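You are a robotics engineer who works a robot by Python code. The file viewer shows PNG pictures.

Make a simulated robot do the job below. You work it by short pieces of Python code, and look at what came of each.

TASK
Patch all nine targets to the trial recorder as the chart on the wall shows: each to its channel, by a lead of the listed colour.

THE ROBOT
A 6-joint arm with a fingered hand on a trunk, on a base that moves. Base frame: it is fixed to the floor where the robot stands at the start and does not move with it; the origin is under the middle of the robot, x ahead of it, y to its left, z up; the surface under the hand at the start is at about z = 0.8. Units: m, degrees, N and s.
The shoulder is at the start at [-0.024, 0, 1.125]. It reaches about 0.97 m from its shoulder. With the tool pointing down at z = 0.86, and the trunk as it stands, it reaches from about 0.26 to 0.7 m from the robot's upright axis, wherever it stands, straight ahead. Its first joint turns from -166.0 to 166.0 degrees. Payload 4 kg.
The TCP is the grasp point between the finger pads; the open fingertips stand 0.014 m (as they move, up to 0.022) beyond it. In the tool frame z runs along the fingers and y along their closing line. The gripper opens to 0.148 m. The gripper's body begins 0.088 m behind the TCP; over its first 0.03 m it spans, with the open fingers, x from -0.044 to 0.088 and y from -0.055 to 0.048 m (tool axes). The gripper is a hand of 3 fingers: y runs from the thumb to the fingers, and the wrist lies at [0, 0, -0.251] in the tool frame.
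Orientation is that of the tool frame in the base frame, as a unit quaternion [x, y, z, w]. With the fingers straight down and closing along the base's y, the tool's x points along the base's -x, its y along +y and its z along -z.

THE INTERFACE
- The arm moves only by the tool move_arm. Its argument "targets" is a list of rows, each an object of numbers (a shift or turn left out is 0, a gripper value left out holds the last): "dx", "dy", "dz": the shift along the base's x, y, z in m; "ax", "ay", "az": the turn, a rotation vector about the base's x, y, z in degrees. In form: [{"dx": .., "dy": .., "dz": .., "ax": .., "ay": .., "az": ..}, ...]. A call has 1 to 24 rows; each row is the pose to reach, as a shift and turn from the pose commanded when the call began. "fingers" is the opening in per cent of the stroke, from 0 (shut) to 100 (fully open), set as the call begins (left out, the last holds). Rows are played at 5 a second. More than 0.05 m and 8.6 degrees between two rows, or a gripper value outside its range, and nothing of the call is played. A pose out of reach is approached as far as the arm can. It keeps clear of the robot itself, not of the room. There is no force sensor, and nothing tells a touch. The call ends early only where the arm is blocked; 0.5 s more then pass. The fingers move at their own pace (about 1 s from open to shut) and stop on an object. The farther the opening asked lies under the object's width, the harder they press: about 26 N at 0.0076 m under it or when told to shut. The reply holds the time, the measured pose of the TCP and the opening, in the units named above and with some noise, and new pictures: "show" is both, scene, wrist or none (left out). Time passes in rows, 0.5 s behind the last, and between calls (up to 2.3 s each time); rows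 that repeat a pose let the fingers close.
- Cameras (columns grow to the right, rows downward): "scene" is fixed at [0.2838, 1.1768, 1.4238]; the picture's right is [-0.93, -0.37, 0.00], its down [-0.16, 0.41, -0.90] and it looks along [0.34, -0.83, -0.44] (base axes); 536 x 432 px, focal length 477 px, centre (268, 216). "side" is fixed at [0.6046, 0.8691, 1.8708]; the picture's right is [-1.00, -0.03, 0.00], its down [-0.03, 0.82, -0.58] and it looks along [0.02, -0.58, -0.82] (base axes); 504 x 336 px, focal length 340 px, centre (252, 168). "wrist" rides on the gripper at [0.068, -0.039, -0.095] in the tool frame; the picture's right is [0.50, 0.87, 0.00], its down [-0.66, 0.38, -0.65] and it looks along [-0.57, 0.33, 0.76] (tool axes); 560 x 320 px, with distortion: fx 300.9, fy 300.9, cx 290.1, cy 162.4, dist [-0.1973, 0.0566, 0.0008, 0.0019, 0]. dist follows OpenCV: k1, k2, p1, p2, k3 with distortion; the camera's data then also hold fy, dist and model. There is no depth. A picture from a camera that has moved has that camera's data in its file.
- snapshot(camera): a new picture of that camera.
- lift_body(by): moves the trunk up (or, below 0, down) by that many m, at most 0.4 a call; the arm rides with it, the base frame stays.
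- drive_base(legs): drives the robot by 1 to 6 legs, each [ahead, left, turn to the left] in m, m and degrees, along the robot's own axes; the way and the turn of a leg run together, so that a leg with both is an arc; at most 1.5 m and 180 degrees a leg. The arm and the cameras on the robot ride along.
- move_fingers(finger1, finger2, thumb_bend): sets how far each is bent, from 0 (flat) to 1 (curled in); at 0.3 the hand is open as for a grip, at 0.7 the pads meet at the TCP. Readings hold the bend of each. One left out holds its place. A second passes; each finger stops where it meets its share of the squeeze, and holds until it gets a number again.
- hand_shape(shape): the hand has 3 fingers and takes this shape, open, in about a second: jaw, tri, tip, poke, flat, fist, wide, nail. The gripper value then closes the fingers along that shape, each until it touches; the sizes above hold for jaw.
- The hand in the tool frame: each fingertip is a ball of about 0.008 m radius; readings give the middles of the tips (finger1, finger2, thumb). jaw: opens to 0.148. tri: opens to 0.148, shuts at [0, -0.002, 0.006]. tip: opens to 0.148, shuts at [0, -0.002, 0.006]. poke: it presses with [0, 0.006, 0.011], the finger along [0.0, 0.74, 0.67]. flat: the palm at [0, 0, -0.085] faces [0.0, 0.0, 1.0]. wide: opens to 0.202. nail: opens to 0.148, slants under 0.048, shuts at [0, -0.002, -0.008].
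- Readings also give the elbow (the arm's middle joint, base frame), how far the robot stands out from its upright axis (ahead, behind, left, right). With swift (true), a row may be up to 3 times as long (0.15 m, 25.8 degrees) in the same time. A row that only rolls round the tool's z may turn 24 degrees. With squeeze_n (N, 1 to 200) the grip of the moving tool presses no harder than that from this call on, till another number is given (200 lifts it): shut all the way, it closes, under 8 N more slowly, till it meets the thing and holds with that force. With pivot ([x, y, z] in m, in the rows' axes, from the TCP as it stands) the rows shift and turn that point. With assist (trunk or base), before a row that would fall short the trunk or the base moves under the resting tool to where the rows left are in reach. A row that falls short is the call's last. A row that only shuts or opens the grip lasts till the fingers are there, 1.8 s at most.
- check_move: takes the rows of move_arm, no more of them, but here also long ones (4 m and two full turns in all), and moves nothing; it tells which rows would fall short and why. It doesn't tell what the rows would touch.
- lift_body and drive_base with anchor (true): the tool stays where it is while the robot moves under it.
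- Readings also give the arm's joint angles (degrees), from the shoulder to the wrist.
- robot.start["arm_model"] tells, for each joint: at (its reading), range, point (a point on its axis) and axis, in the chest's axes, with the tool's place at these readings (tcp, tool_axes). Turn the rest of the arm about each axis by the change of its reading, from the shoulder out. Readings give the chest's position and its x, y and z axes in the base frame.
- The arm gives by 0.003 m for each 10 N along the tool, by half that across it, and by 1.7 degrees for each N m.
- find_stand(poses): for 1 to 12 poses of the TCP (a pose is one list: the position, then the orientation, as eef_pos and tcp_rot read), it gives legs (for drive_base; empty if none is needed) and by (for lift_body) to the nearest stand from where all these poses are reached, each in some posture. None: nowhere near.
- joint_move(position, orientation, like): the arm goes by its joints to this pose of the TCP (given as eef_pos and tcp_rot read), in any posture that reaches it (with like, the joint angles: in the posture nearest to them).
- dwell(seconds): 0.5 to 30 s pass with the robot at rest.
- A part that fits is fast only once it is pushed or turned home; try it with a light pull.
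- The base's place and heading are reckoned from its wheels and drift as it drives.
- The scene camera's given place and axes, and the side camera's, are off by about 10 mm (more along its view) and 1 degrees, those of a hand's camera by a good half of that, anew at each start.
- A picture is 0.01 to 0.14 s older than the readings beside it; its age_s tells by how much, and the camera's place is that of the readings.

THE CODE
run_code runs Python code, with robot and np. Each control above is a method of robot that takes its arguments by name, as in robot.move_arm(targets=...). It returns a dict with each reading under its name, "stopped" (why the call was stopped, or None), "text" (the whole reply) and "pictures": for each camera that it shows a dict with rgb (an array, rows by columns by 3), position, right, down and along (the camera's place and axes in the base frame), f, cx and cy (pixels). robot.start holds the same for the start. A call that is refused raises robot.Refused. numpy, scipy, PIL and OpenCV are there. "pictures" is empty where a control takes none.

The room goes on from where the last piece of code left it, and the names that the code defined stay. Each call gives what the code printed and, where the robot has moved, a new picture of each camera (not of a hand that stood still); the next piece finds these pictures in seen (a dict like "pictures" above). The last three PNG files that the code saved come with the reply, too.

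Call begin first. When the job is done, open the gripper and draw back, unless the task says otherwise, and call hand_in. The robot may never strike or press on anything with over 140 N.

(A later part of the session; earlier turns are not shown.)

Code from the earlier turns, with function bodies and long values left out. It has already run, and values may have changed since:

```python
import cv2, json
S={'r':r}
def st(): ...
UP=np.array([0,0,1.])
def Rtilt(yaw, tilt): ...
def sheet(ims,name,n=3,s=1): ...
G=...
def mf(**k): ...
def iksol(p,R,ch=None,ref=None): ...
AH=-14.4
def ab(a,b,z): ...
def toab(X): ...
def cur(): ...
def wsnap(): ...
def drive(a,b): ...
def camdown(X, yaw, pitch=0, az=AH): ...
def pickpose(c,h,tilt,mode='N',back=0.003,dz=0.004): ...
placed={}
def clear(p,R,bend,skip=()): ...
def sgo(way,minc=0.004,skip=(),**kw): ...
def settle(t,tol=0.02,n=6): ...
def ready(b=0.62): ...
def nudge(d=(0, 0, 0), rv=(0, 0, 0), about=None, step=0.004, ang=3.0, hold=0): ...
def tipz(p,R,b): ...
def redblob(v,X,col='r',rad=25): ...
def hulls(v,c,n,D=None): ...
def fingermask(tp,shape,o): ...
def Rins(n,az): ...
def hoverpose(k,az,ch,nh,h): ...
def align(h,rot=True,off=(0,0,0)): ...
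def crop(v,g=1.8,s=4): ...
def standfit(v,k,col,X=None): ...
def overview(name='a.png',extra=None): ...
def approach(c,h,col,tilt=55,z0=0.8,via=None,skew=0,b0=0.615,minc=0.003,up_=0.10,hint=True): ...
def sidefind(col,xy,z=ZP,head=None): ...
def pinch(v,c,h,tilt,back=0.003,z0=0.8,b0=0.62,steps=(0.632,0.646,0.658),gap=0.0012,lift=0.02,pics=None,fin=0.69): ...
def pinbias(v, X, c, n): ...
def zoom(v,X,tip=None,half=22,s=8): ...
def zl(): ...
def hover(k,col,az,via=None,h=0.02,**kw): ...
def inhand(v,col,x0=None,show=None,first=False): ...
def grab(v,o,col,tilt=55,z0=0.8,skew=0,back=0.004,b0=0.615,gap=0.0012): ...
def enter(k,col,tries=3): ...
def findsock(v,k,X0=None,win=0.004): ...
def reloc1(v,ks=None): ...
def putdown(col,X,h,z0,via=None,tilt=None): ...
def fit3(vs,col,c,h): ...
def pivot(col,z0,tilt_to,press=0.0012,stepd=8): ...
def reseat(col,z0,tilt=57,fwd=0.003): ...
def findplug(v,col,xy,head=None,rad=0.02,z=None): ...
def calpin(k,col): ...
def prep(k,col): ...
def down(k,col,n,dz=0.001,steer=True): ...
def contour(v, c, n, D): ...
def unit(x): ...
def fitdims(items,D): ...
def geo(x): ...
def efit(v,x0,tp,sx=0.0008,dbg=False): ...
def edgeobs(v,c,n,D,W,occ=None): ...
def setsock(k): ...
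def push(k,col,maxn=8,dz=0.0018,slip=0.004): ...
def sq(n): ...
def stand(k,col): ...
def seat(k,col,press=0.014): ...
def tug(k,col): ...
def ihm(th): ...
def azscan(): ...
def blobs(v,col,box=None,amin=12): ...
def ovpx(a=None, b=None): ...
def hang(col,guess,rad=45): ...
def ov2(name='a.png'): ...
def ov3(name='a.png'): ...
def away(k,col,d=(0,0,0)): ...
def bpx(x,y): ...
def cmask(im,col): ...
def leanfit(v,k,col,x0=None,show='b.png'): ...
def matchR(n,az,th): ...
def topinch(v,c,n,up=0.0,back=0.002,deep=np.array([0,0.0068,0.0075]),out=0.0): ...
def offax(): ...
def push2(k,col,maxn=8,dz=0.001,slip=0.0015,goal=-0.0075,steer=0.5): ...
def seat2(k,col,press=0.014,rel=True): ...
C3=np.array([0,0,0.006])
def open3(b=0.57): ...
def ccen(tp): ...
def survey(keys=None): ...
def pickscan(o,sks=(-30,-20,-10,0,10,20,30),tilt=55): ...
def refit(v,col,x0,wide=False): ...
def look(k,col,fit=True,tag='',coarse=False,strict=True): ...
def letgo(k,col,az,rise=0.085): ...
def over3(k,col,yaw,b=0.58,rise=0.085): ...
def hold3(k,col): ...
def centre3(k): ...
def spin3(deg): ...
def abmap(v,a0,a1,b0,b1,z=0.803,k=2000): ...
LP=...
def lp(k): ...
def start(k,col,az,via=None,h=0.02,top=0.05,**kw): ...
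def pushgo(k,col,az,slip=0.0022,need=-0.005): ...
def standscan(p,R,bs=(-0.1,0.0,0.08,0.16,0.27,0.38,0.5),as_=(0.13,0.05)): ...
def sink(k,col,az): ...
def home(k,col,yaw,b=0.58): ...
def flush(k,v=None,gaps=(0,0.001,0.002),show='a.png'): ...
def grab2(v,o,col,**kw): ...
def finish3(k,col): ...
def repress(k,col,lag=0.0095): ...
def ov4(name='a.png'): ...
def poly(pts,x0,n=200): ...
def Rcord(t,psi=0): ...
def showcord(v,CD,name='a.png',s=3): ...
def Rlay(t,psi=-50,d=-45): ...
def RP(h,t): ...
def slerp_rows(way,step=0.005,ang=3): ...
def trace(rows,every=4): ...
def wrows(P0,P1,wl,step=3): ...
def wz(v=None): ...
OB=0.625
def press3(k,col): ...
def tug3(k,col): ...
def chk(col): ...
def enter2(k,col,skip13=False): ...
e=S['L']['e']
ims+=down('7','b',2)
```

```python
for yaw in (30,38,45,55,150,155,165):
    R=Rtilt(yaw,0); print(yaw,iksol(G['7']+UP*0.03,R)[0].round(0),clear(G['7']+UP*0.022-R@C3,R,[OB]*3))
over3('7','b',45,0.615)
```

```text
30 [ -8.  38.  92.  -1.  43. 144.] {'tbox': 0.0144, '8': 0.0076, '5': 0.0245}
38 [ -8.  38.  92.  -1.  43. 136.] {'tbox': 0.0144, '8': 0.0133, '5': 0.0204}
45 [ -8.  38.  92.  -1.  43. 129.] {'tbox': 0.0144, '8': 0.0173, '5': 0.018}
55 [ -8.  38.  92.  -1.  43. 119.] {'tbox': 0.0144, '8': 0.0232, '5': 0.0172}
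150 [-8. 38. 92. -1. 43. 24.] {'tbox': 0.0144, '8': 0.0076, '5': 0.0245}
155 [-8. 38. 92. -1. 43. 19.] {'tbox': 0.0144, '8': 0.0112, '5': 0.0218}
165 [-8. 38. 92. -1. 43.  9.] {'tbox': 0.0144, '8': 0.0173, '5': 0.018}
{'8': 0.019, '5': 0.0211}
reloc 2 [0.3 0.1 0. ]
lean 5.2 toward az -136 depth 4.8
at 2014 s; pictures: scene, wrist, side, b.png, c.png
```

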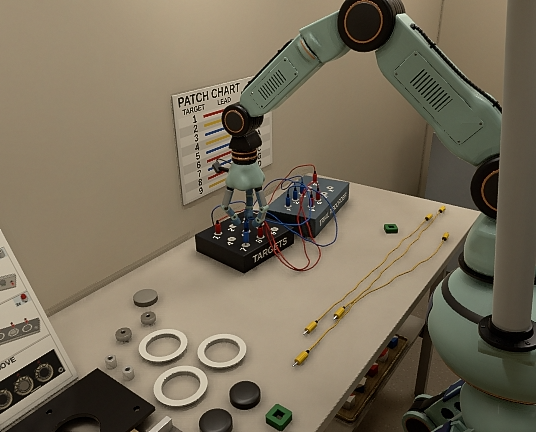

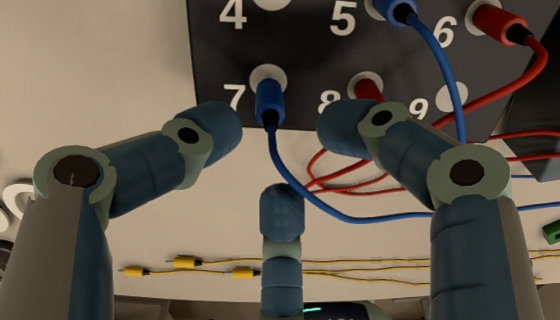

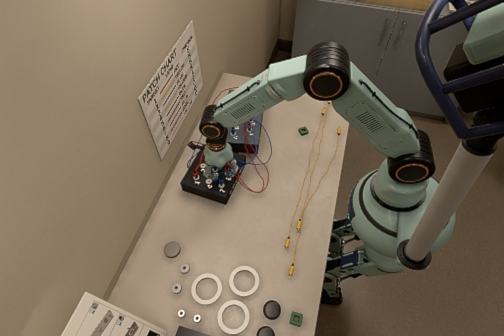

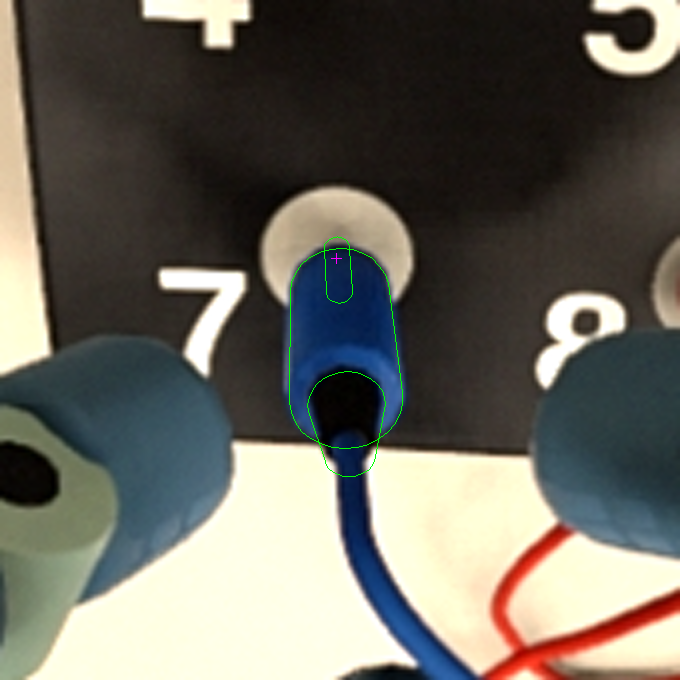

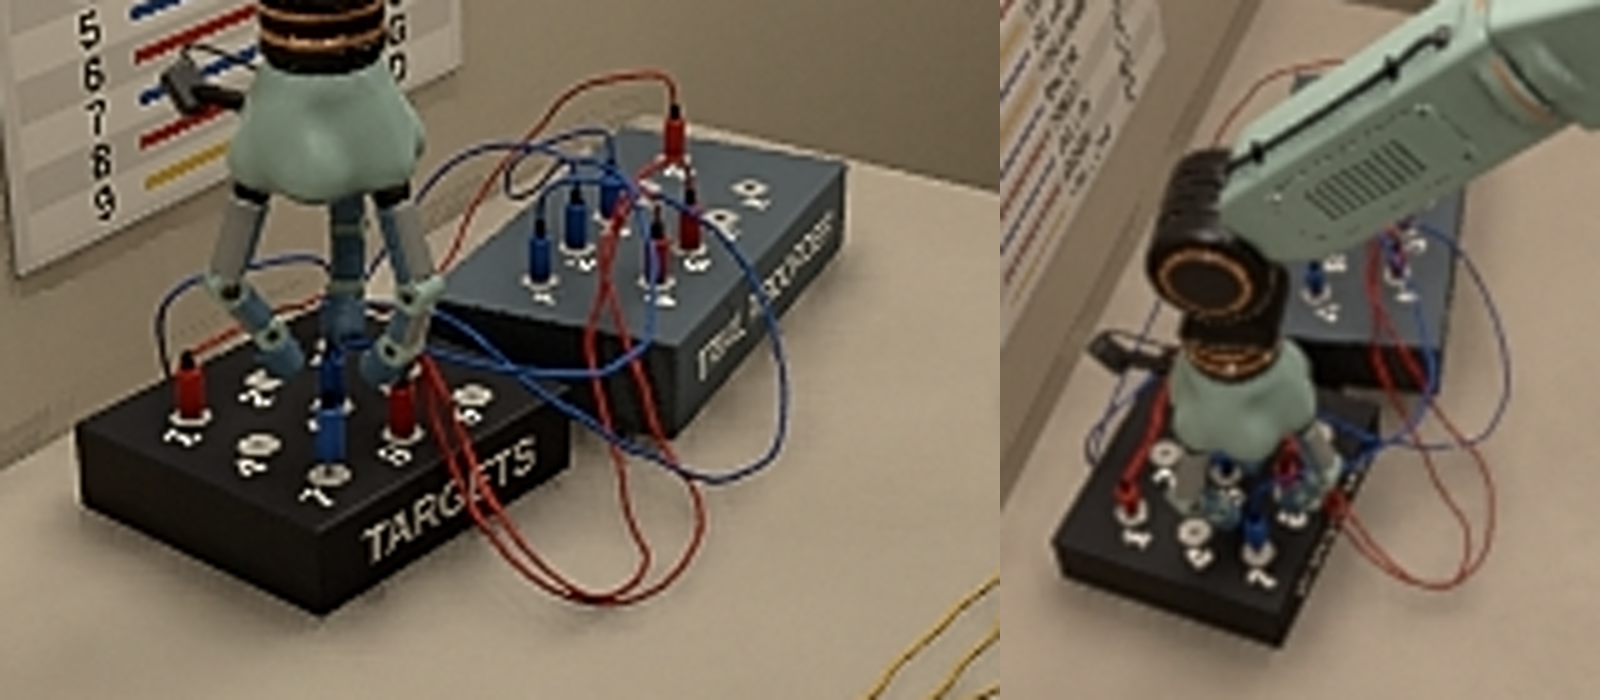

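```python
hold3('7','b'); finish3('7','b')
```

```text
[0.68, 0.68, 0.7] [[0.0103, 0.0046, 0.0082], [-0.0085, 0.0051, 0.0063], [0.0004, -0.0078, 0.0069]]
hold at [-4.2 -4.1 43.4]
moved [1.9, 5.2, 6.5, 8.5, 11.4, 11.0, 12.6, 12.9] tips end at 30.5
[0.7, 0.68, 0.7] [[0.0049, 0.0048, 0.005], [-0.0109, 0.0052, 0.0046], [-0.001, -0.009, 0.0055]]
gap 0.0025
tug clearance {'tbox': 0.0153, '8': 0.0173, '5': 0.0178}
[0.67, 0.66, 0.68] [[0.013, 0.0065, 0.0056], [-0.0128, 0.0081, 0.0069], [-0.0001, -0.0127, 0.0062]]
[0.67, 0.66, 0.67] [[0.0118, 0.0068, 0.0061], [-0.0119, 0.007, 0.0054], [-0.0002, -0.0139, 0.0063]]
gap after pull 0.0025
placed {'1': 'r', 'E': 'r', 'B': 'b', '3': 'b', 'F': 'r', '6': 'r', 'G': 'r', '8': 'r', 'A': 'b', '5': 'b', 'C': 'b', '7': 'b'}
at 2045 s; pictures: scene, wrist, side, b.png, a.png, c.png
```

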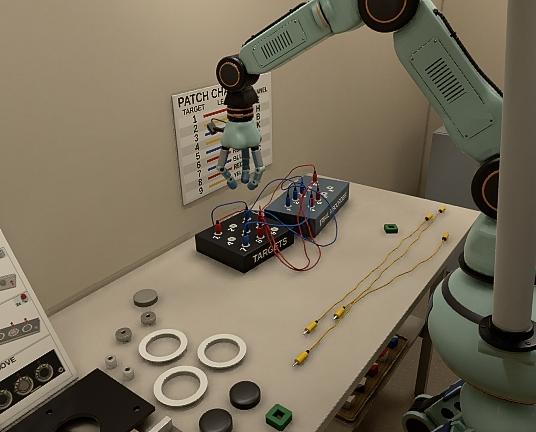

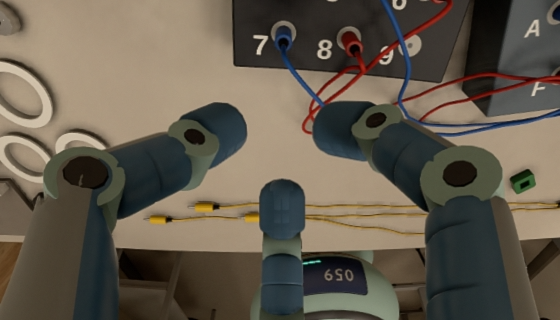

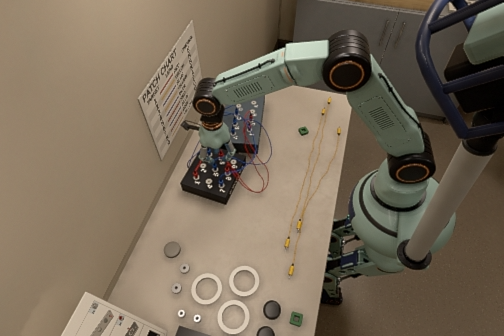

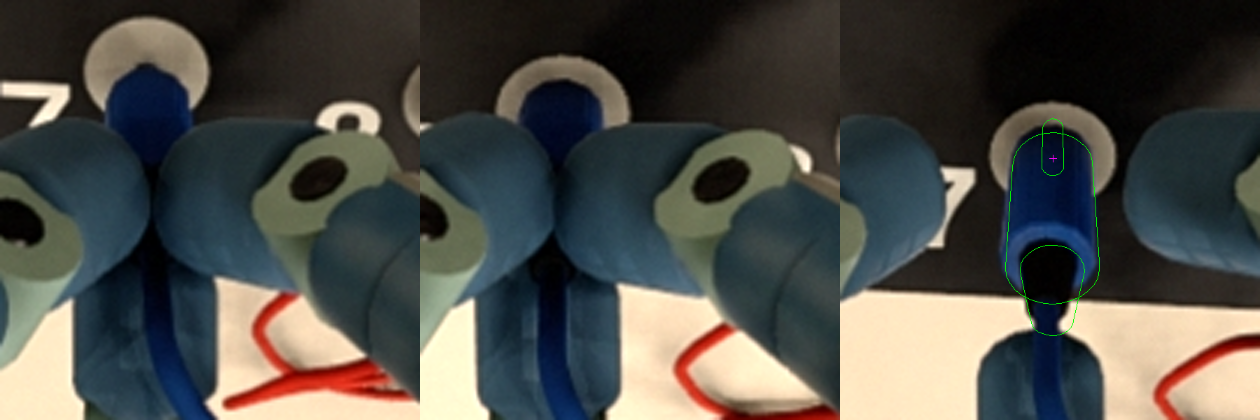

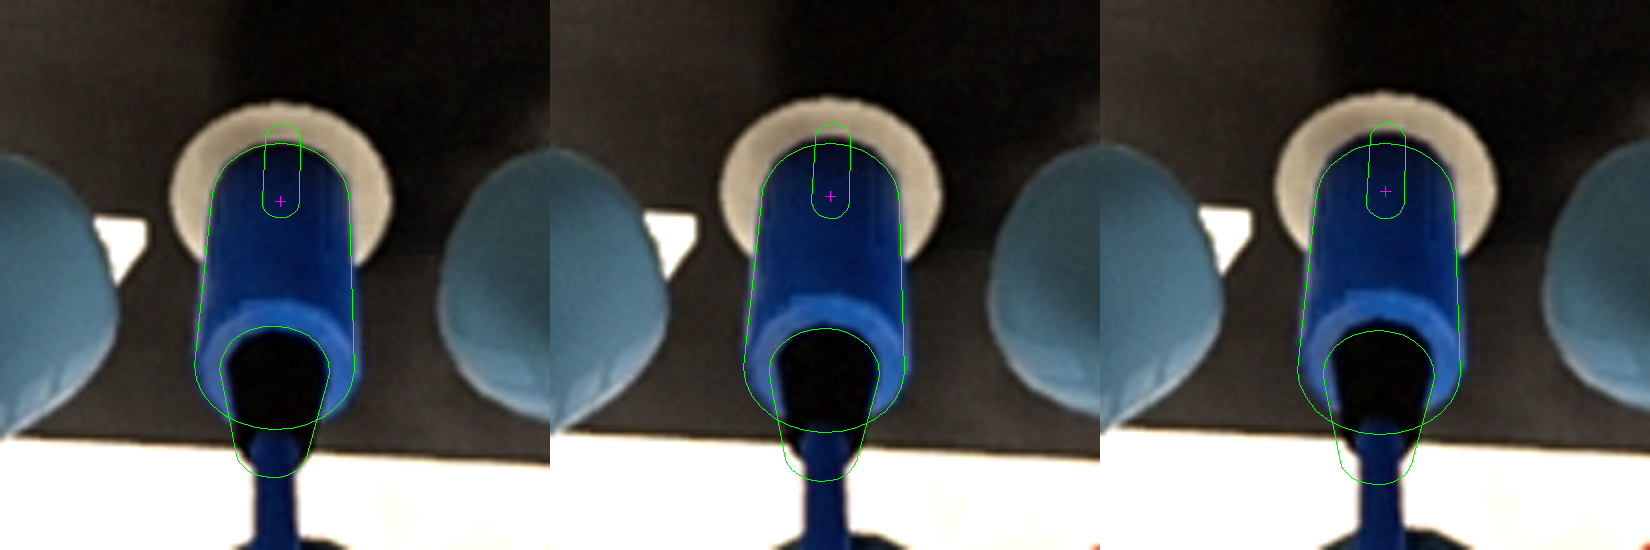

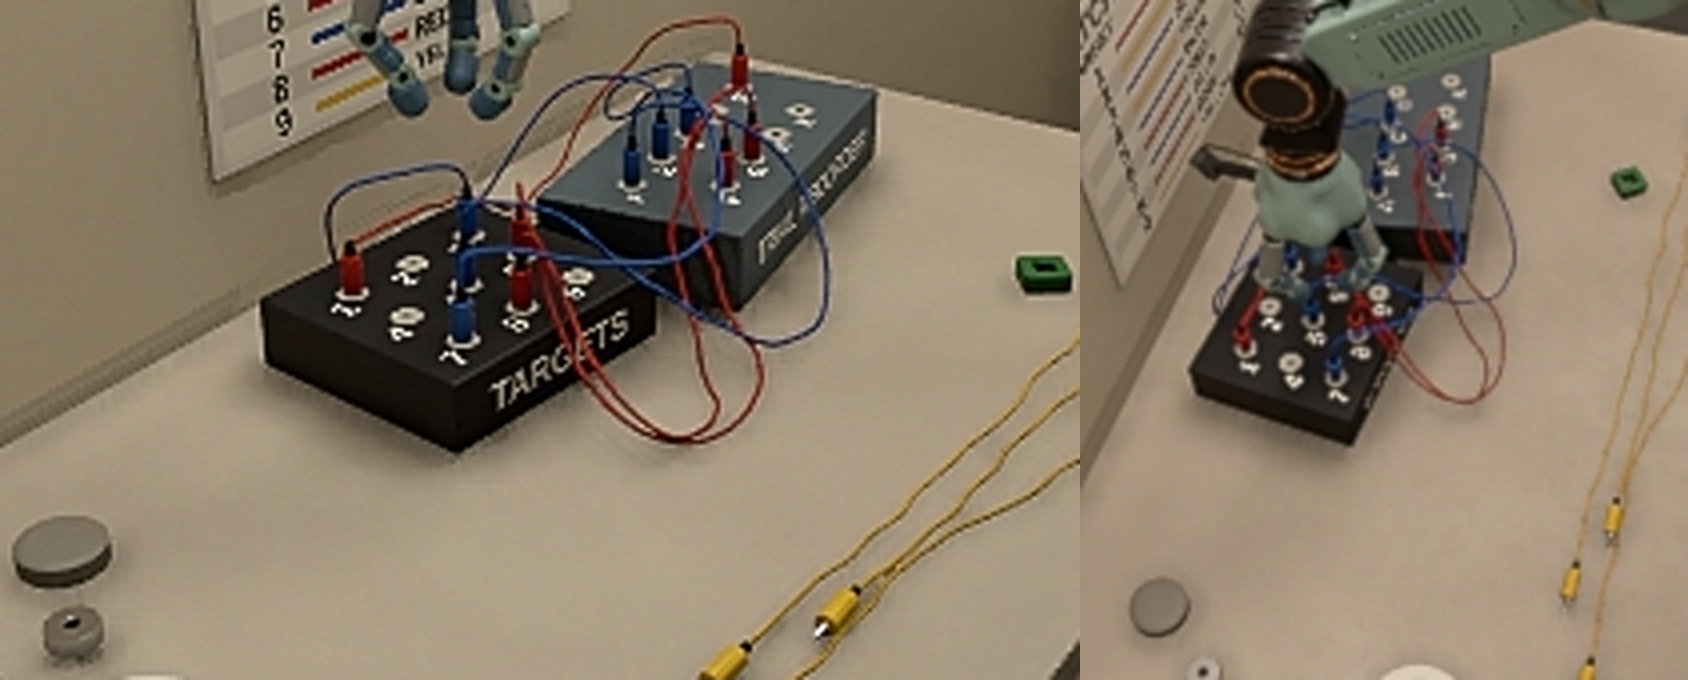

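```python
nudge(UP*0.06,step=0.02); mf(finger1=0.3,finger2=0.3,thumb_bend=0.3); settle([0.3]*3,0.05)
V=[]
for a,b,z,pt,az in [(0.665,0.30,1.14,0,AH),(0.57,0.30,1.13,18,AH),(0.665,0.22,1.14,14,AH+90)]:
    p,R=camdown(ab(a,b,z),45,pt,az); sgo([(p,R)],step=0.03); V.append(wsnap())
sheet([cv2.resize(np.clip(v['rgb'][:,130:450]*1.5,0,255).astype(np.uint8),None,fx=2,fy=2,interpolation=cv2.INTER_CUBIC) for v in V],'a.png',3,1.0)
sheet([abmap(v,0.55,0.80,0.18,0.45,z=0.895,k=2400) for v in V],'b.png',3,1.0)
```

```text
at 2054 s; pictures: scene, wrist, side, a.png, b.png
```

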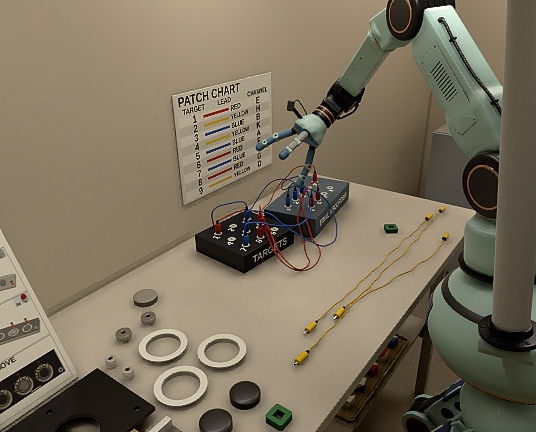

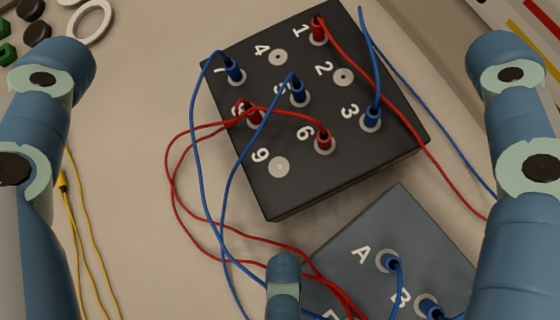

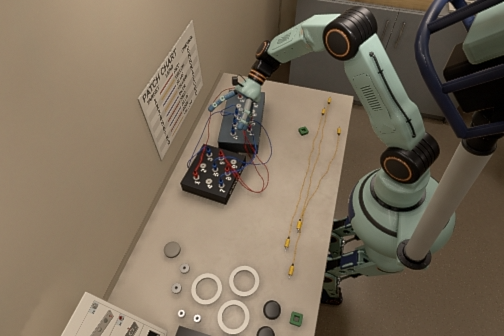

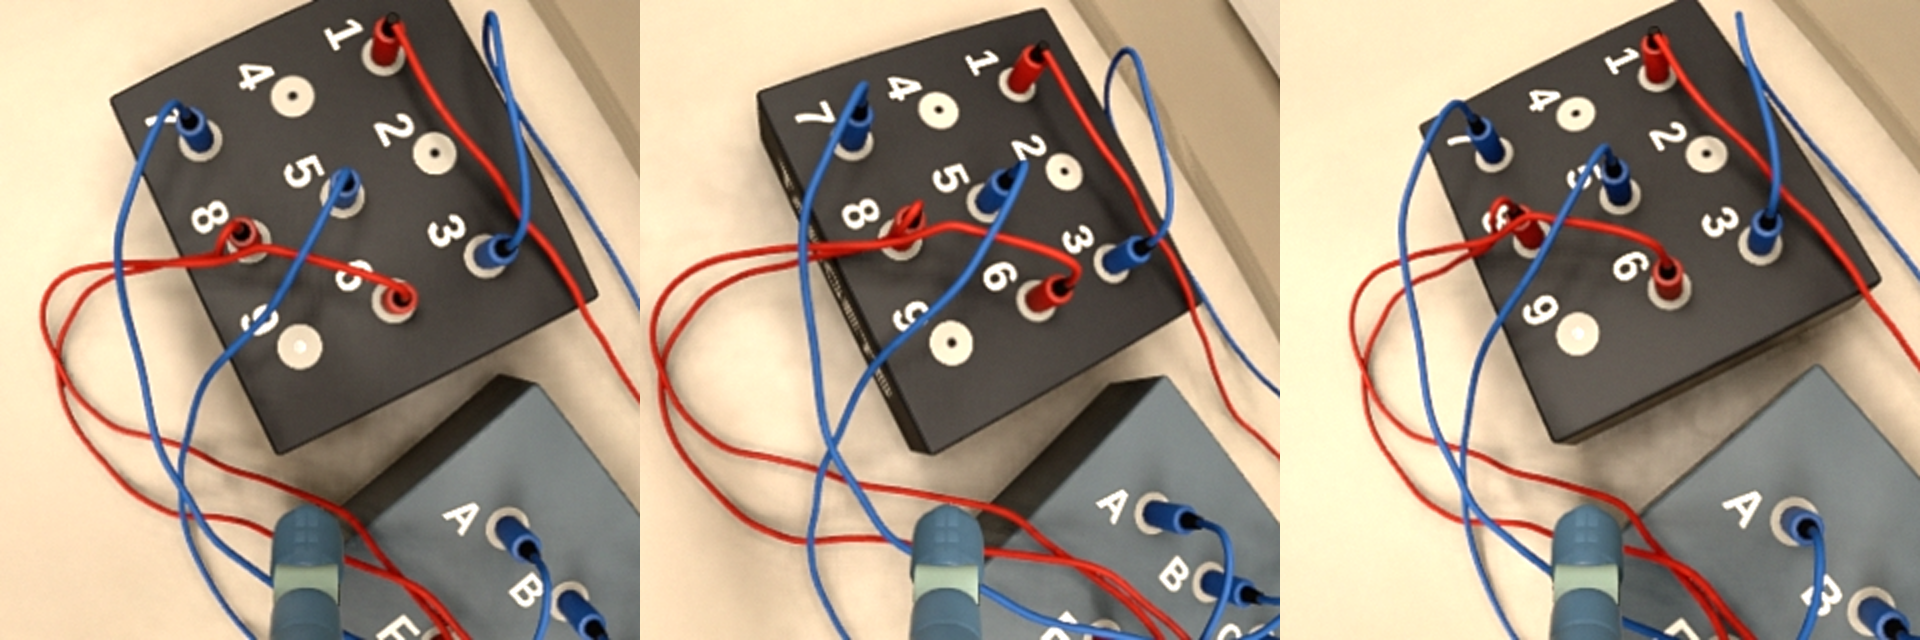

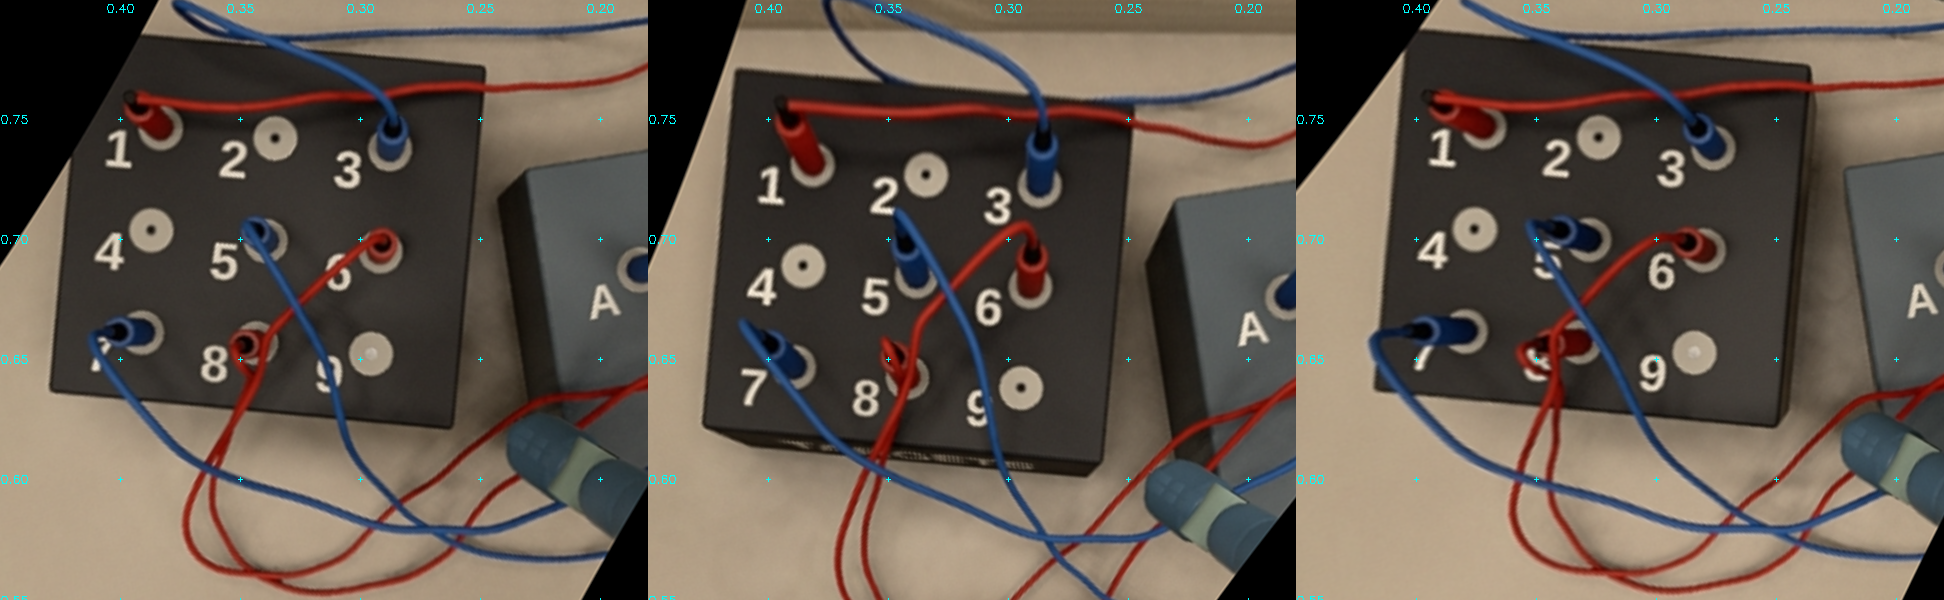

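```python
ch,nh=geo(np.array([1,8,13,19,0.]))
def scan(k,azs,extra=()):
    old=dict(placed)
    for e in extra: placed[e]='y'
    for az in azs:
        p,R=hoverpose(k,az,ch,nh,-0.007); d=clear(p,R,[0.655,0.655,1]); d.pop('tbox',0) if d.get('tbox',1)>0.012 else 0; d.pop('rbox',0) if d.get('rbox',1)>0.012 else 0
        q,g=iksol(p,R); print(k,az,d,q.round(0),g)
    placed.clear(); placed.update(old)
scan('9',range(0,360,15))
scan('2',range(30,270,15),['9'])
scan('D',(200,210,220,228,240,250),[])
```

```text
9 0 {'wall': 0.0044, '6': 0.0049, '8': 0.0081, '5': 0.02} [ -0.  68.  37.  -9. 104. 167.] True
9 15 {'wall': 0.0211, '3': 0.0205, '6': 0.0159, '8': 0.0112, '5': 0.0035} [ -4.  64.  47. -16.  97. 158.] True
9 30 {'6': 0.0102, '8': 0.0184, '5': -0.0041} [ -7.  59.  57. -23.  88. 150.] True
9 45 {'6': 0.0056, '8': 0.0087, '5': 0.008} [-10.  54.  69. -30.  79. 144.] True
9 60 {'1': 0.0178, '6': 0.0064, '8': -0.0059, '5': 0.0241} [-12.  49.  80. -38.  69. 140.] True
9 75 {'6': 0.0108, '8': -0.0099, '7': 0.0232} [-13.  44.  91. -47.  59. 137.] True
9 90 {'6': 0.0166, '8': 0.0046, '7': 0.0227} [-14.  40. 101. -58.  49. 136.] True
9 105 {'6': 0.0223, '8': 0.0185, '7': 0.015} [-13.  36. 111. -73.  40. 138.] True
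9 120 {'8': 0.0145} [-11.  33. 119. -94.  32. 144.] True
9 135 {'8': 0.0101} [  -7.   31.  125. -122.   27.  155.] True
9 150 {'8': 0.0109} [  -1.   29.  129. -155.   24.  170.] True
9 165 {'8': 0.0162} [   6.   29.  129.  171.   24. -175.] False
9 180 {'8': 0.0216} [  12.   30.  127.  138.   26. -161.] True
9 195 {} [  17.   32.  122.  108.   30. -149.] True
9 210 {'6': 0.0242} [  20.   35.  115.   84.   36. -141.] True
9 225 {'6': 0.0179} [  22.   38.  106.   67.   45. -137.] True
9 240 {'6': 0.0114} [  22.   42.   96.   53.   54. -136.] True
9 255 {'6': 0.0067} [  21.   47.   85.   43.   64. -138.] True
9 270 {'6': 0.0038, 'A': 0.0236} [  19.   52.   74.   35.   74. -142.] True
9 285 {'F': 0.0179, '6': 0.0071} [  17.   57.   63.   28.   83. -147.] True
9 300 {'6': 0.0145, 'A': 0.0053} [  14.   62.   52.   21.   92. -154.] True
9 315 {'wall': 0.0218, '6': 0.0075, '8': 0.0226, 'A': 0.0081, '5': 0.0247} [  10.   66.   42.   14.  100. -162.] True
9 330 {'wall': 0.0048, '3': 0.017, '6': -0.0039, '8': 0.0165, '5': 0.0243} [   7.   70.   34.    6.  106. -172.] False
9 345 {'wall': -0.0012, '3': 0.0144, '6': -0.0065, '8': 0.011} [  3.  71.  32.  -1. 107. 177.] False
2 30 {'wall': -0.0567, '1': 0.0189, '5': 0.0241} [ -9.  72.  29. -21. 103. 147.] False
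2 45 {'wall': -0.0219, '1': 0.0086, '5': 0.0178} [-12.  85.   2. -29. 110. 129.] False
2 60 {'wall': 0.0109, '1': -0.006, '5': 0.0114} [-14.  71.  32. -34.  91. 126.] True
2 75 {'1': -0.0099, '5': 0.0067} [-15.  60.  56. -40.  74. 123.] True
2 90 {'1': 0.0047, '5': 0.0038} [-16.  53.  71. -48.  60. 121.] True
2 105 {'1': 0.0189, '5': 0.007} [-15.  47.  84. -58.  48. 119.] True
2 120 {'1': 0.0149, '5': 0.0145} [-14.  43.  94. -71.  36. 119.] True
2 135 {'1': 0.0107, '3': 0.0227, '6': 0.0249, '5': 0.0075, '7': 0.0247} [-10.  39. 102. -90.  25. 123.] True
2 150 {'1': 0.0114, '3': 0.0165, '6': 0.0245, '8': 0.017, '5': -0.0039, '7': 0.0231} [  -6.   37.  107. -120.   16.  138.] True
2 165 {'1': 0.0166, '3': 0.0111, '8': 0.0143, '5': -0.0065, '7': 0.0141} [  -1.   36.  109. -174.   11.  175.] False
2 180 {'1': 0.022, '3': 0.0084, '6': 0.0201, '5': 0.0049} [   4.   37.  108.  127.   15. -142.] True
2 195 {'3': 0.0114, '6': 0.0036, '8': 0.0203, '5': 0.0159} [   9.   39.  103.   94.   23. -125.] True
2 210 {'3': 0.0186, '6': -0.0038, '5': 0.0101, '9': 0.0214} [  12.   42.   96.   73.   34. -119.] True
2 225 {'3': 0.0086, '6': 0.0081, '5': 0.0056, '9': 0.0147} [  14.   46.   86.   60.   45. -118.] True
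2 240 {'3': -0.006, '6': 0.0242, '5': 0.0064} [  14.   52.   73.   49.   58. -120.] True
2 255 {'3': -0.0098, '5': 0.0108} [  14.   59.   58.   41.   71. -123.] True
D 200 {'E': 0.0058, 'C': 0.0204} [  42.   53.   73.   56.   53. -112.] True
D 210 {'E': 0.0088, 'C': 0.0242} [  42.   58.   63.   50.   62. -114.] True
D 220 {'E': 0.0136} [  42.   63.   50.   46.   72. -115.] True
D 228 {'E': 0.0167} [  42.   70.   37.   42.   82. -116.] True
D 240 {'E': 0.0076} [  41.   78.   19.   38.   95. -118.] False
D 250 {'E': -0.0014} [  40.   82.   11.   35.  102. -123.] False
at 2054 s; pictures: none, as the robot has not moved
```

```python
LP.update(y3L=(0.354,0.625,75),y2L=(0.362,0.459,76),y3R=(0.285,-0.01,-100),y1R=(0.366,-0.107,-105),y2R=(0.351,-0.187,-104))
c,h=lp('y3L'); p,R=pickpose(c,h,55,dz=0.007); print(clear(p,R,[.615,.615,1])); standscan(p,R,bs=(0.1,0.2,0.6,0.66,0.72,0.78,0.85),as_=(0.135,0.05,0.0))
p,R=pickpose(ab(0.37,0.72,0.86),h,60,dz=0.007); standscan(p,R,bs=(0.1,0.2,0.6,0.66,0.72,0.78,0.85),as_=(0.135,0.05,0.0))
p,R=hoverpose('9',245,ch,nh,0); standscan(p,R,bs=(0.2,0.3,0.4,0.5,0.6),as_=(0.135,0.05))
```

```text
{'table': -0.0001}
a 0.135 b0.10 [-51  51 120 142  48] b0.20 [-40  48 133 136  56] b0.60 [ 35  48 136  63  53] b0.66 [ 43  49 130  52  56] b0.72 [ 50  50 122  43  61] b0.78 [ 55  52 113  36  67] b0.85 [ 59  56 100  31  75]
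a 0.05 b0.10 [-43  52 109 126  42] b0.20 [-32  49 121 122  49] b0.60 [ 28  48 124  63  59] b0.66 [ 35  49 118  54  62] b0.72 [ 42  51 111  47  67] b0.78 [ 47  54 102  41  72] b0.85 [52 59 90 36 80]
a 0.0 b0.10 [-39  54 101 116  41] b0.20 [-29  50 113 113  47] b0.60 [ 25  49 116  63  61] b0.66 [ 32  51 110  55  65] b0.72 [ 38  53 103  48  70] b0.78 [43 56 94 43 75] b0.85 [48 61 82 38 83]
a 0.135 b0.10 [-56  50 107 140  41] b0.20 [-48  45 123 137  51] b0.60 [ 21  41 143  77  59] b0.66 [ 31  41 139  64  60] b0.72 [ 39  42 133  53  63] b0.78 [ 46  44 125  45  68] b0.85 [ 53  47 115  38  74]
a 0.05 b0.10 [-48  53  96 123  38] b0.20 [-40  47 111 122  46] b0.60 [ 16  41 130  74  63] b0.66 [ 25  42 126  65  65] b0.72 [ 32  44 121  56  68] b0.78 [ 39  46 114  49  73] b0.85 [ 45  49 104  43  79]
a 0.0 b0.10 [-45  55  88 112  37] b0.20 [-37  49 103 113  45] b0.60 [ 14  43 121  73  64] b0.66 [ 22  44 117  65  67] b0.72 [ 29  46 112  57  71] b0.78 [ 35  48 106  51  75] b0.85 [41 52 96 45 82]
a 0.135 b0.20 [  8  39 102  58  48] b0.30 [19 41 96 52 55] b0.40 [28 46 86 45 63] b0.50 [36 54 71 40 73] b0.60 [43 66 45 36 87]
a 0.05 b0.20 [ 7 48 81 51 54] b0.30 [16 51 75 47 61] b0.40 [25 56 63 43 71] b0.50 [32 67 41 39 84] b0.60 [ 39  83   9  37 100]X
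at 2054 s; pictures: none, as the robot has not moved
```

```python
sgo([(cur()[0]+UP*0.05,None),(ab(0.62,0.32,1.10),Rtilt(100,0))]); ready(0.615)
drive(0.133,0.19); v=wsnap(); reloc1(v); st()
o=sidefind('y',c,head=h); print(o)
pickscan((c,h),(-10,0,10))
v,o=approach(c,h,'y',via=[(ab(0.47,0.50,1.05),None)],skew=0,up_=0.12); ov4()
```

```text
drive [[0.001140173328548843, -0.14244709760203236, 0]] None (array([0.1338, 0.1919]), np.float64(-14.642448612459654))
reloc 1 [1.9 0.8 0. ]
pos [0.6461, 0.0136, 1.0988] q [1.4, 15.3, 0.0, 90.6, 0.1, 66.5, 64.0] w 0.0368 [0.61, 0.61, 1.0] [[0.0219, 0.0126, 0.0063], [-0.0211, 0.0119, 0.0065], [-0.0002, 0.0282, -0.0384]] base [0.1773, 0.1496, -14.9] t 2066.0
(array([0.4968, 0.5127, 0.806 ]), np.float64(75.01501794160097))
-10 [-45.  49. 135. 152.  60. -11.] True {}
0 [-41.  48. 132. 137.  55.  -9.] True {}
10 [-37.  48. 127. 120.  51.  -4.] True {}
pos [0.4973, 0.507, 0.8308] q [-40.6, 47.0, 0.0, 132.0, 136.0, 55.0, -8.6] w 0.037 [0.61, 0.61, 1.0] [[0.0219, 0.0117, 0.0051], [-0.0211, 0.0119, 0.0065], [-0.0002, 0.0276, -0.0382]] base [0.1773, 0.1495, -14.9] t 2075.8
plug (array([0.5009, 0.5162, 0.806 ]), np.float64(74.07348294424426)) {'table': -0.0021}
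at 2076 s; pictures: scene, wrist, side, b.png, a.png
```

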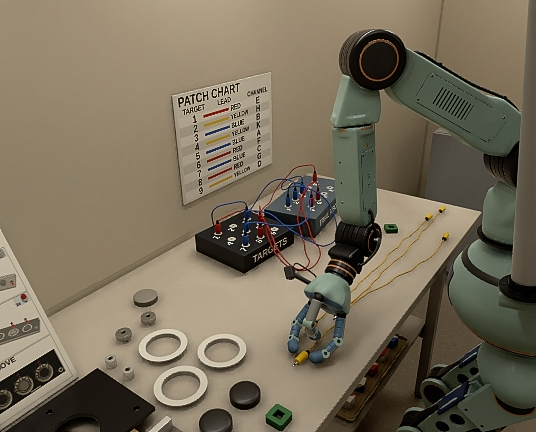

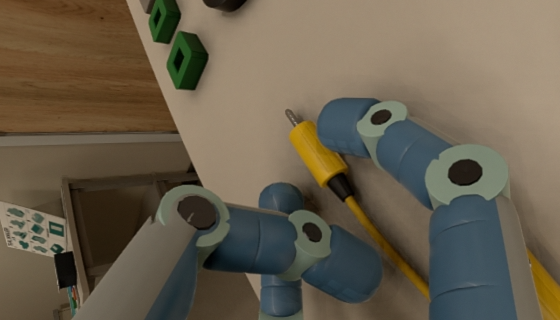

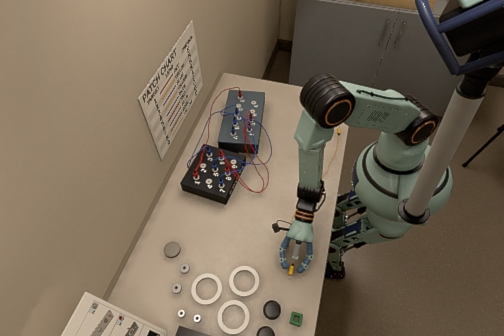

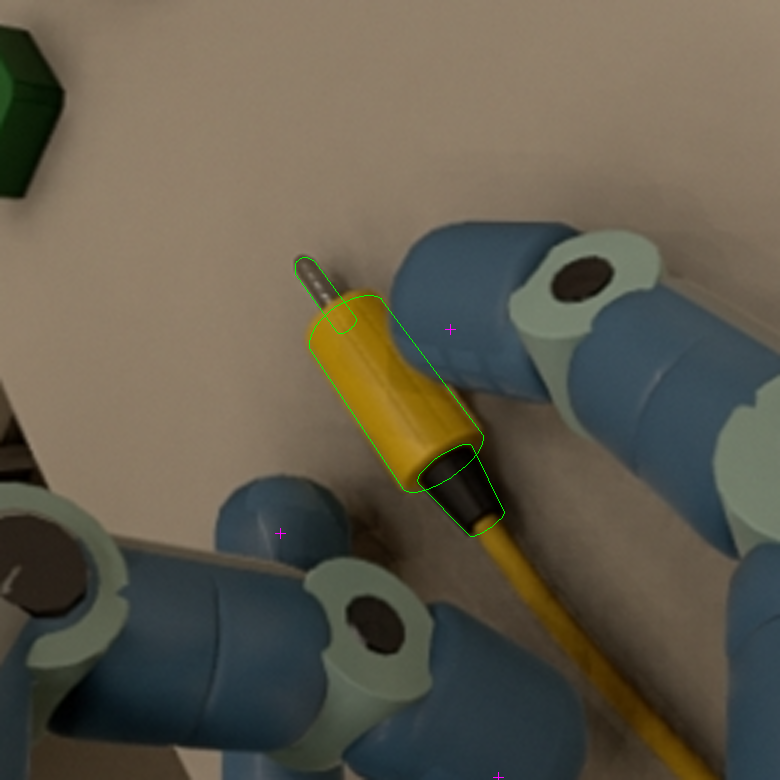

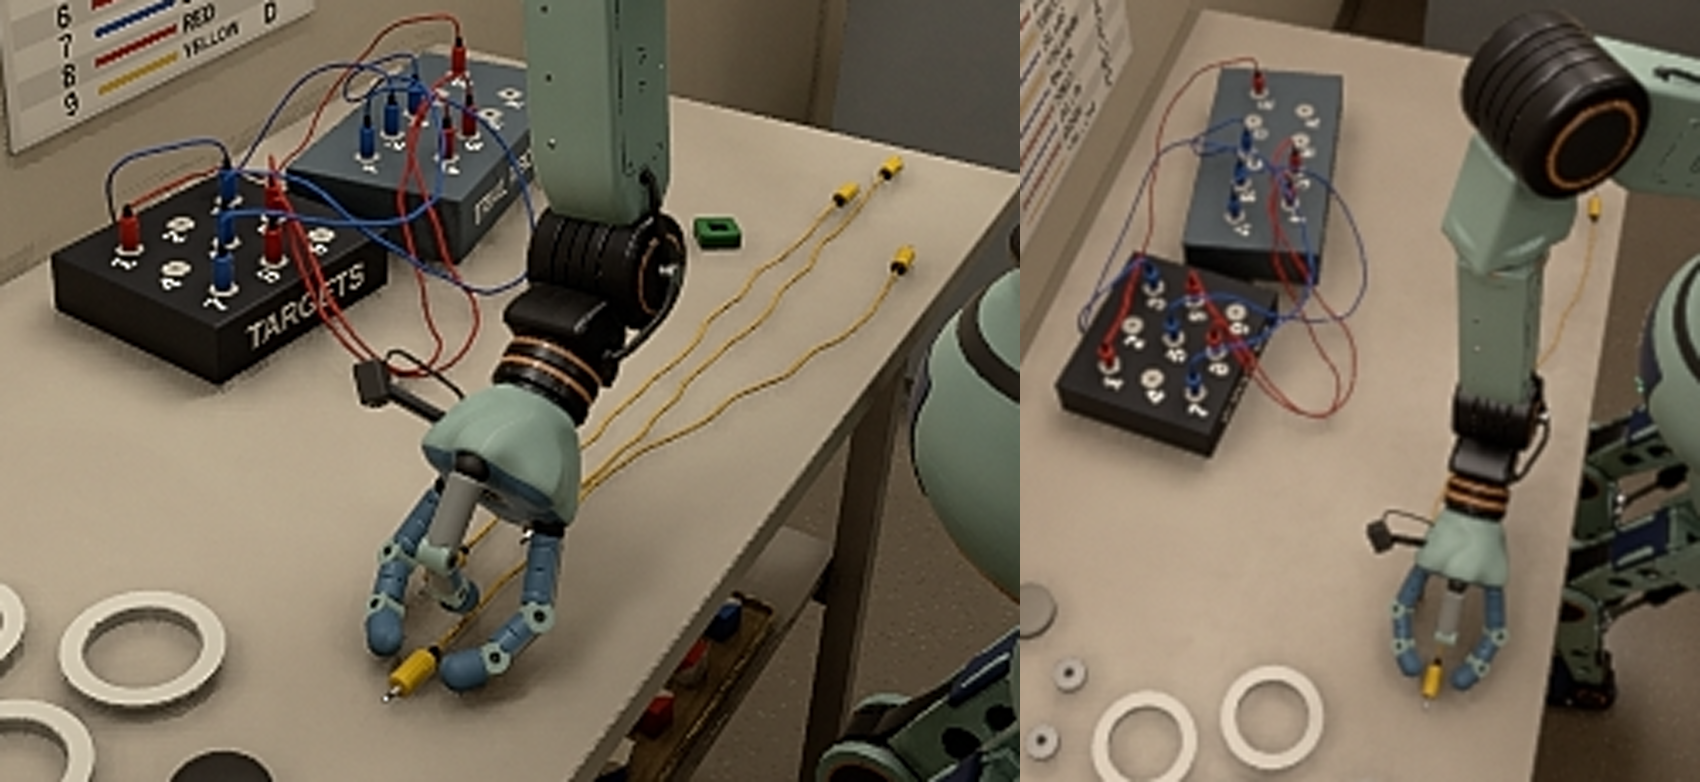

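```python
ok=grab2(v,o,'y',skew=0,back=0.002,gap=0.0); print(offax())
```

```text
[[ 21.9  11.7   5.1 -21.1  11.9   6.5]
 [ 17.9  10.    5.8 -19.2   9.7   6.6]
 [ 15.7   8.9   6.6 -16.2   9.2   5.7]
 [ 15.    8.8   6.4 -14.5   8.9   5.7]
 [ 11.6   4.8   7.8 -12.9   6.2   9.2]
 [ 11.2   7.    6.7 -13.2   8.5   7.8]]
in hand [-0.0009  0.0084  0.0147] [36.5  2. ] tips along -0.0056 off axis 0.005 sep 0.0245
True [0.0001 0.0078 0.0138] [35.3962  1.3766] {'sd': np.float64(0.0003263407288331925), 'n': 42, 'tot': 42}
(np.float64(3.8), np.float64(5.3), np.float64(24.5))
at 2084 s; pictures: scene, wrist, side, a.png, b.png
```

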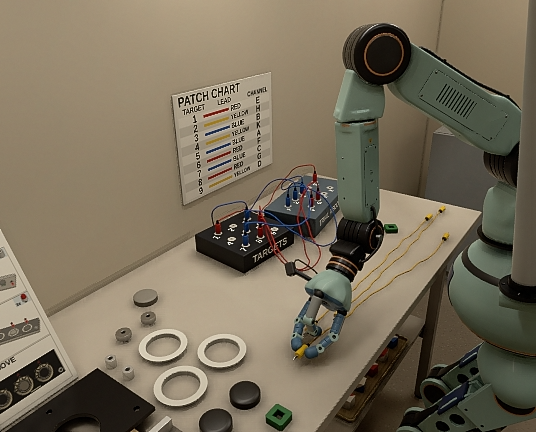

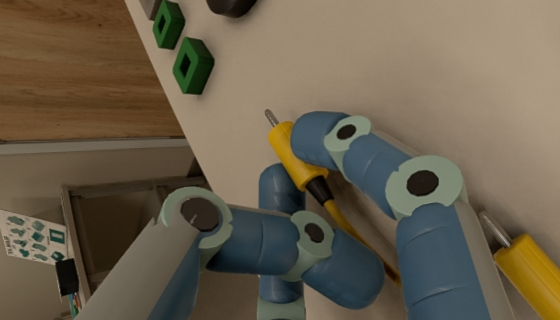

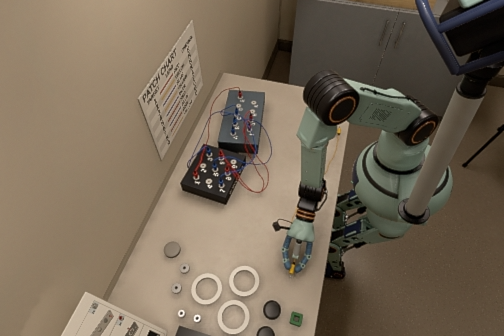

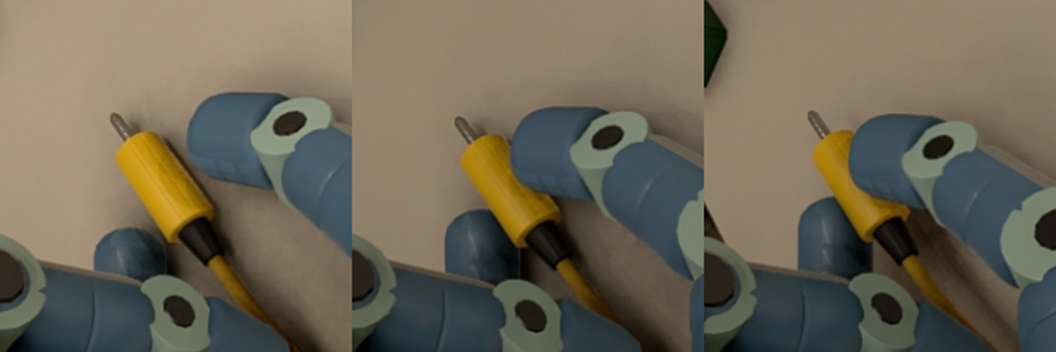

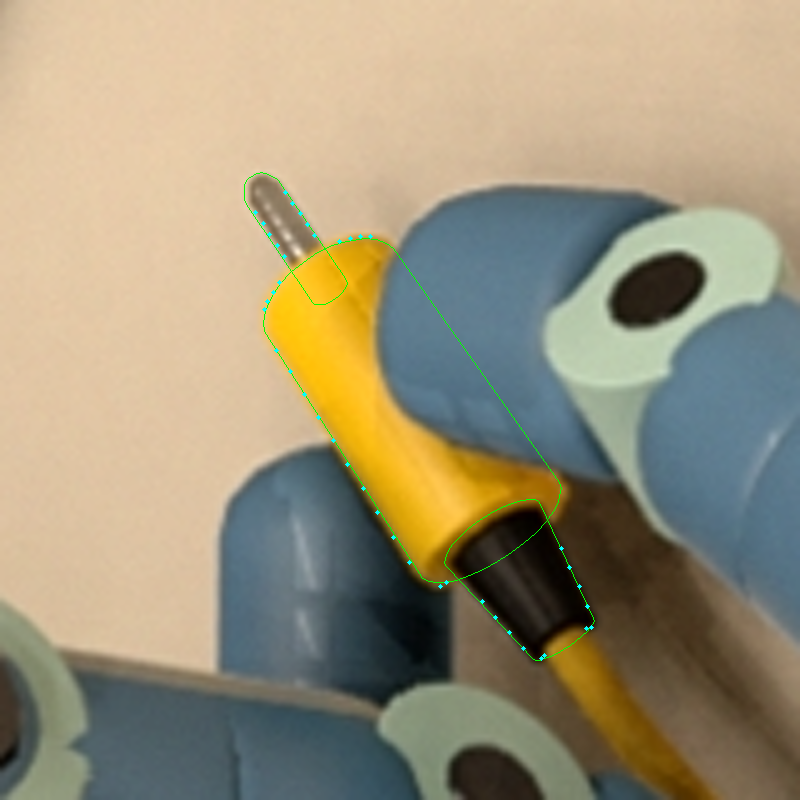

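```python
p0,R0=cur(); print(toab(p0)); R1=RP(74,62)
way=[(ab(0.356,0.65,0.865),R1),(ab(0.362,0.715,0.87),R1)]
for w in way: print(iksol(*w),clear(*w,S['r']['bend']))
sgo(way,step=0.008); chk('y'); ov4()
```

```text
[0.3564 0.6213 0.8389]
(array([-42.7381,  45.7336, 131.4881, 137.4242,  60.4211,  -6.5105]), True) {}
(array([-49.07  ,  46.6992, 122.6405, 140.7633,  53.9826,  -1.0488]), True) {}
grip [ 0.2  7.8 13.5] [36.3  1.8] 41 42 [3.8, 5.1, 24.5]
at 2088 s; pictures: scene, wrist, side, a.png
```

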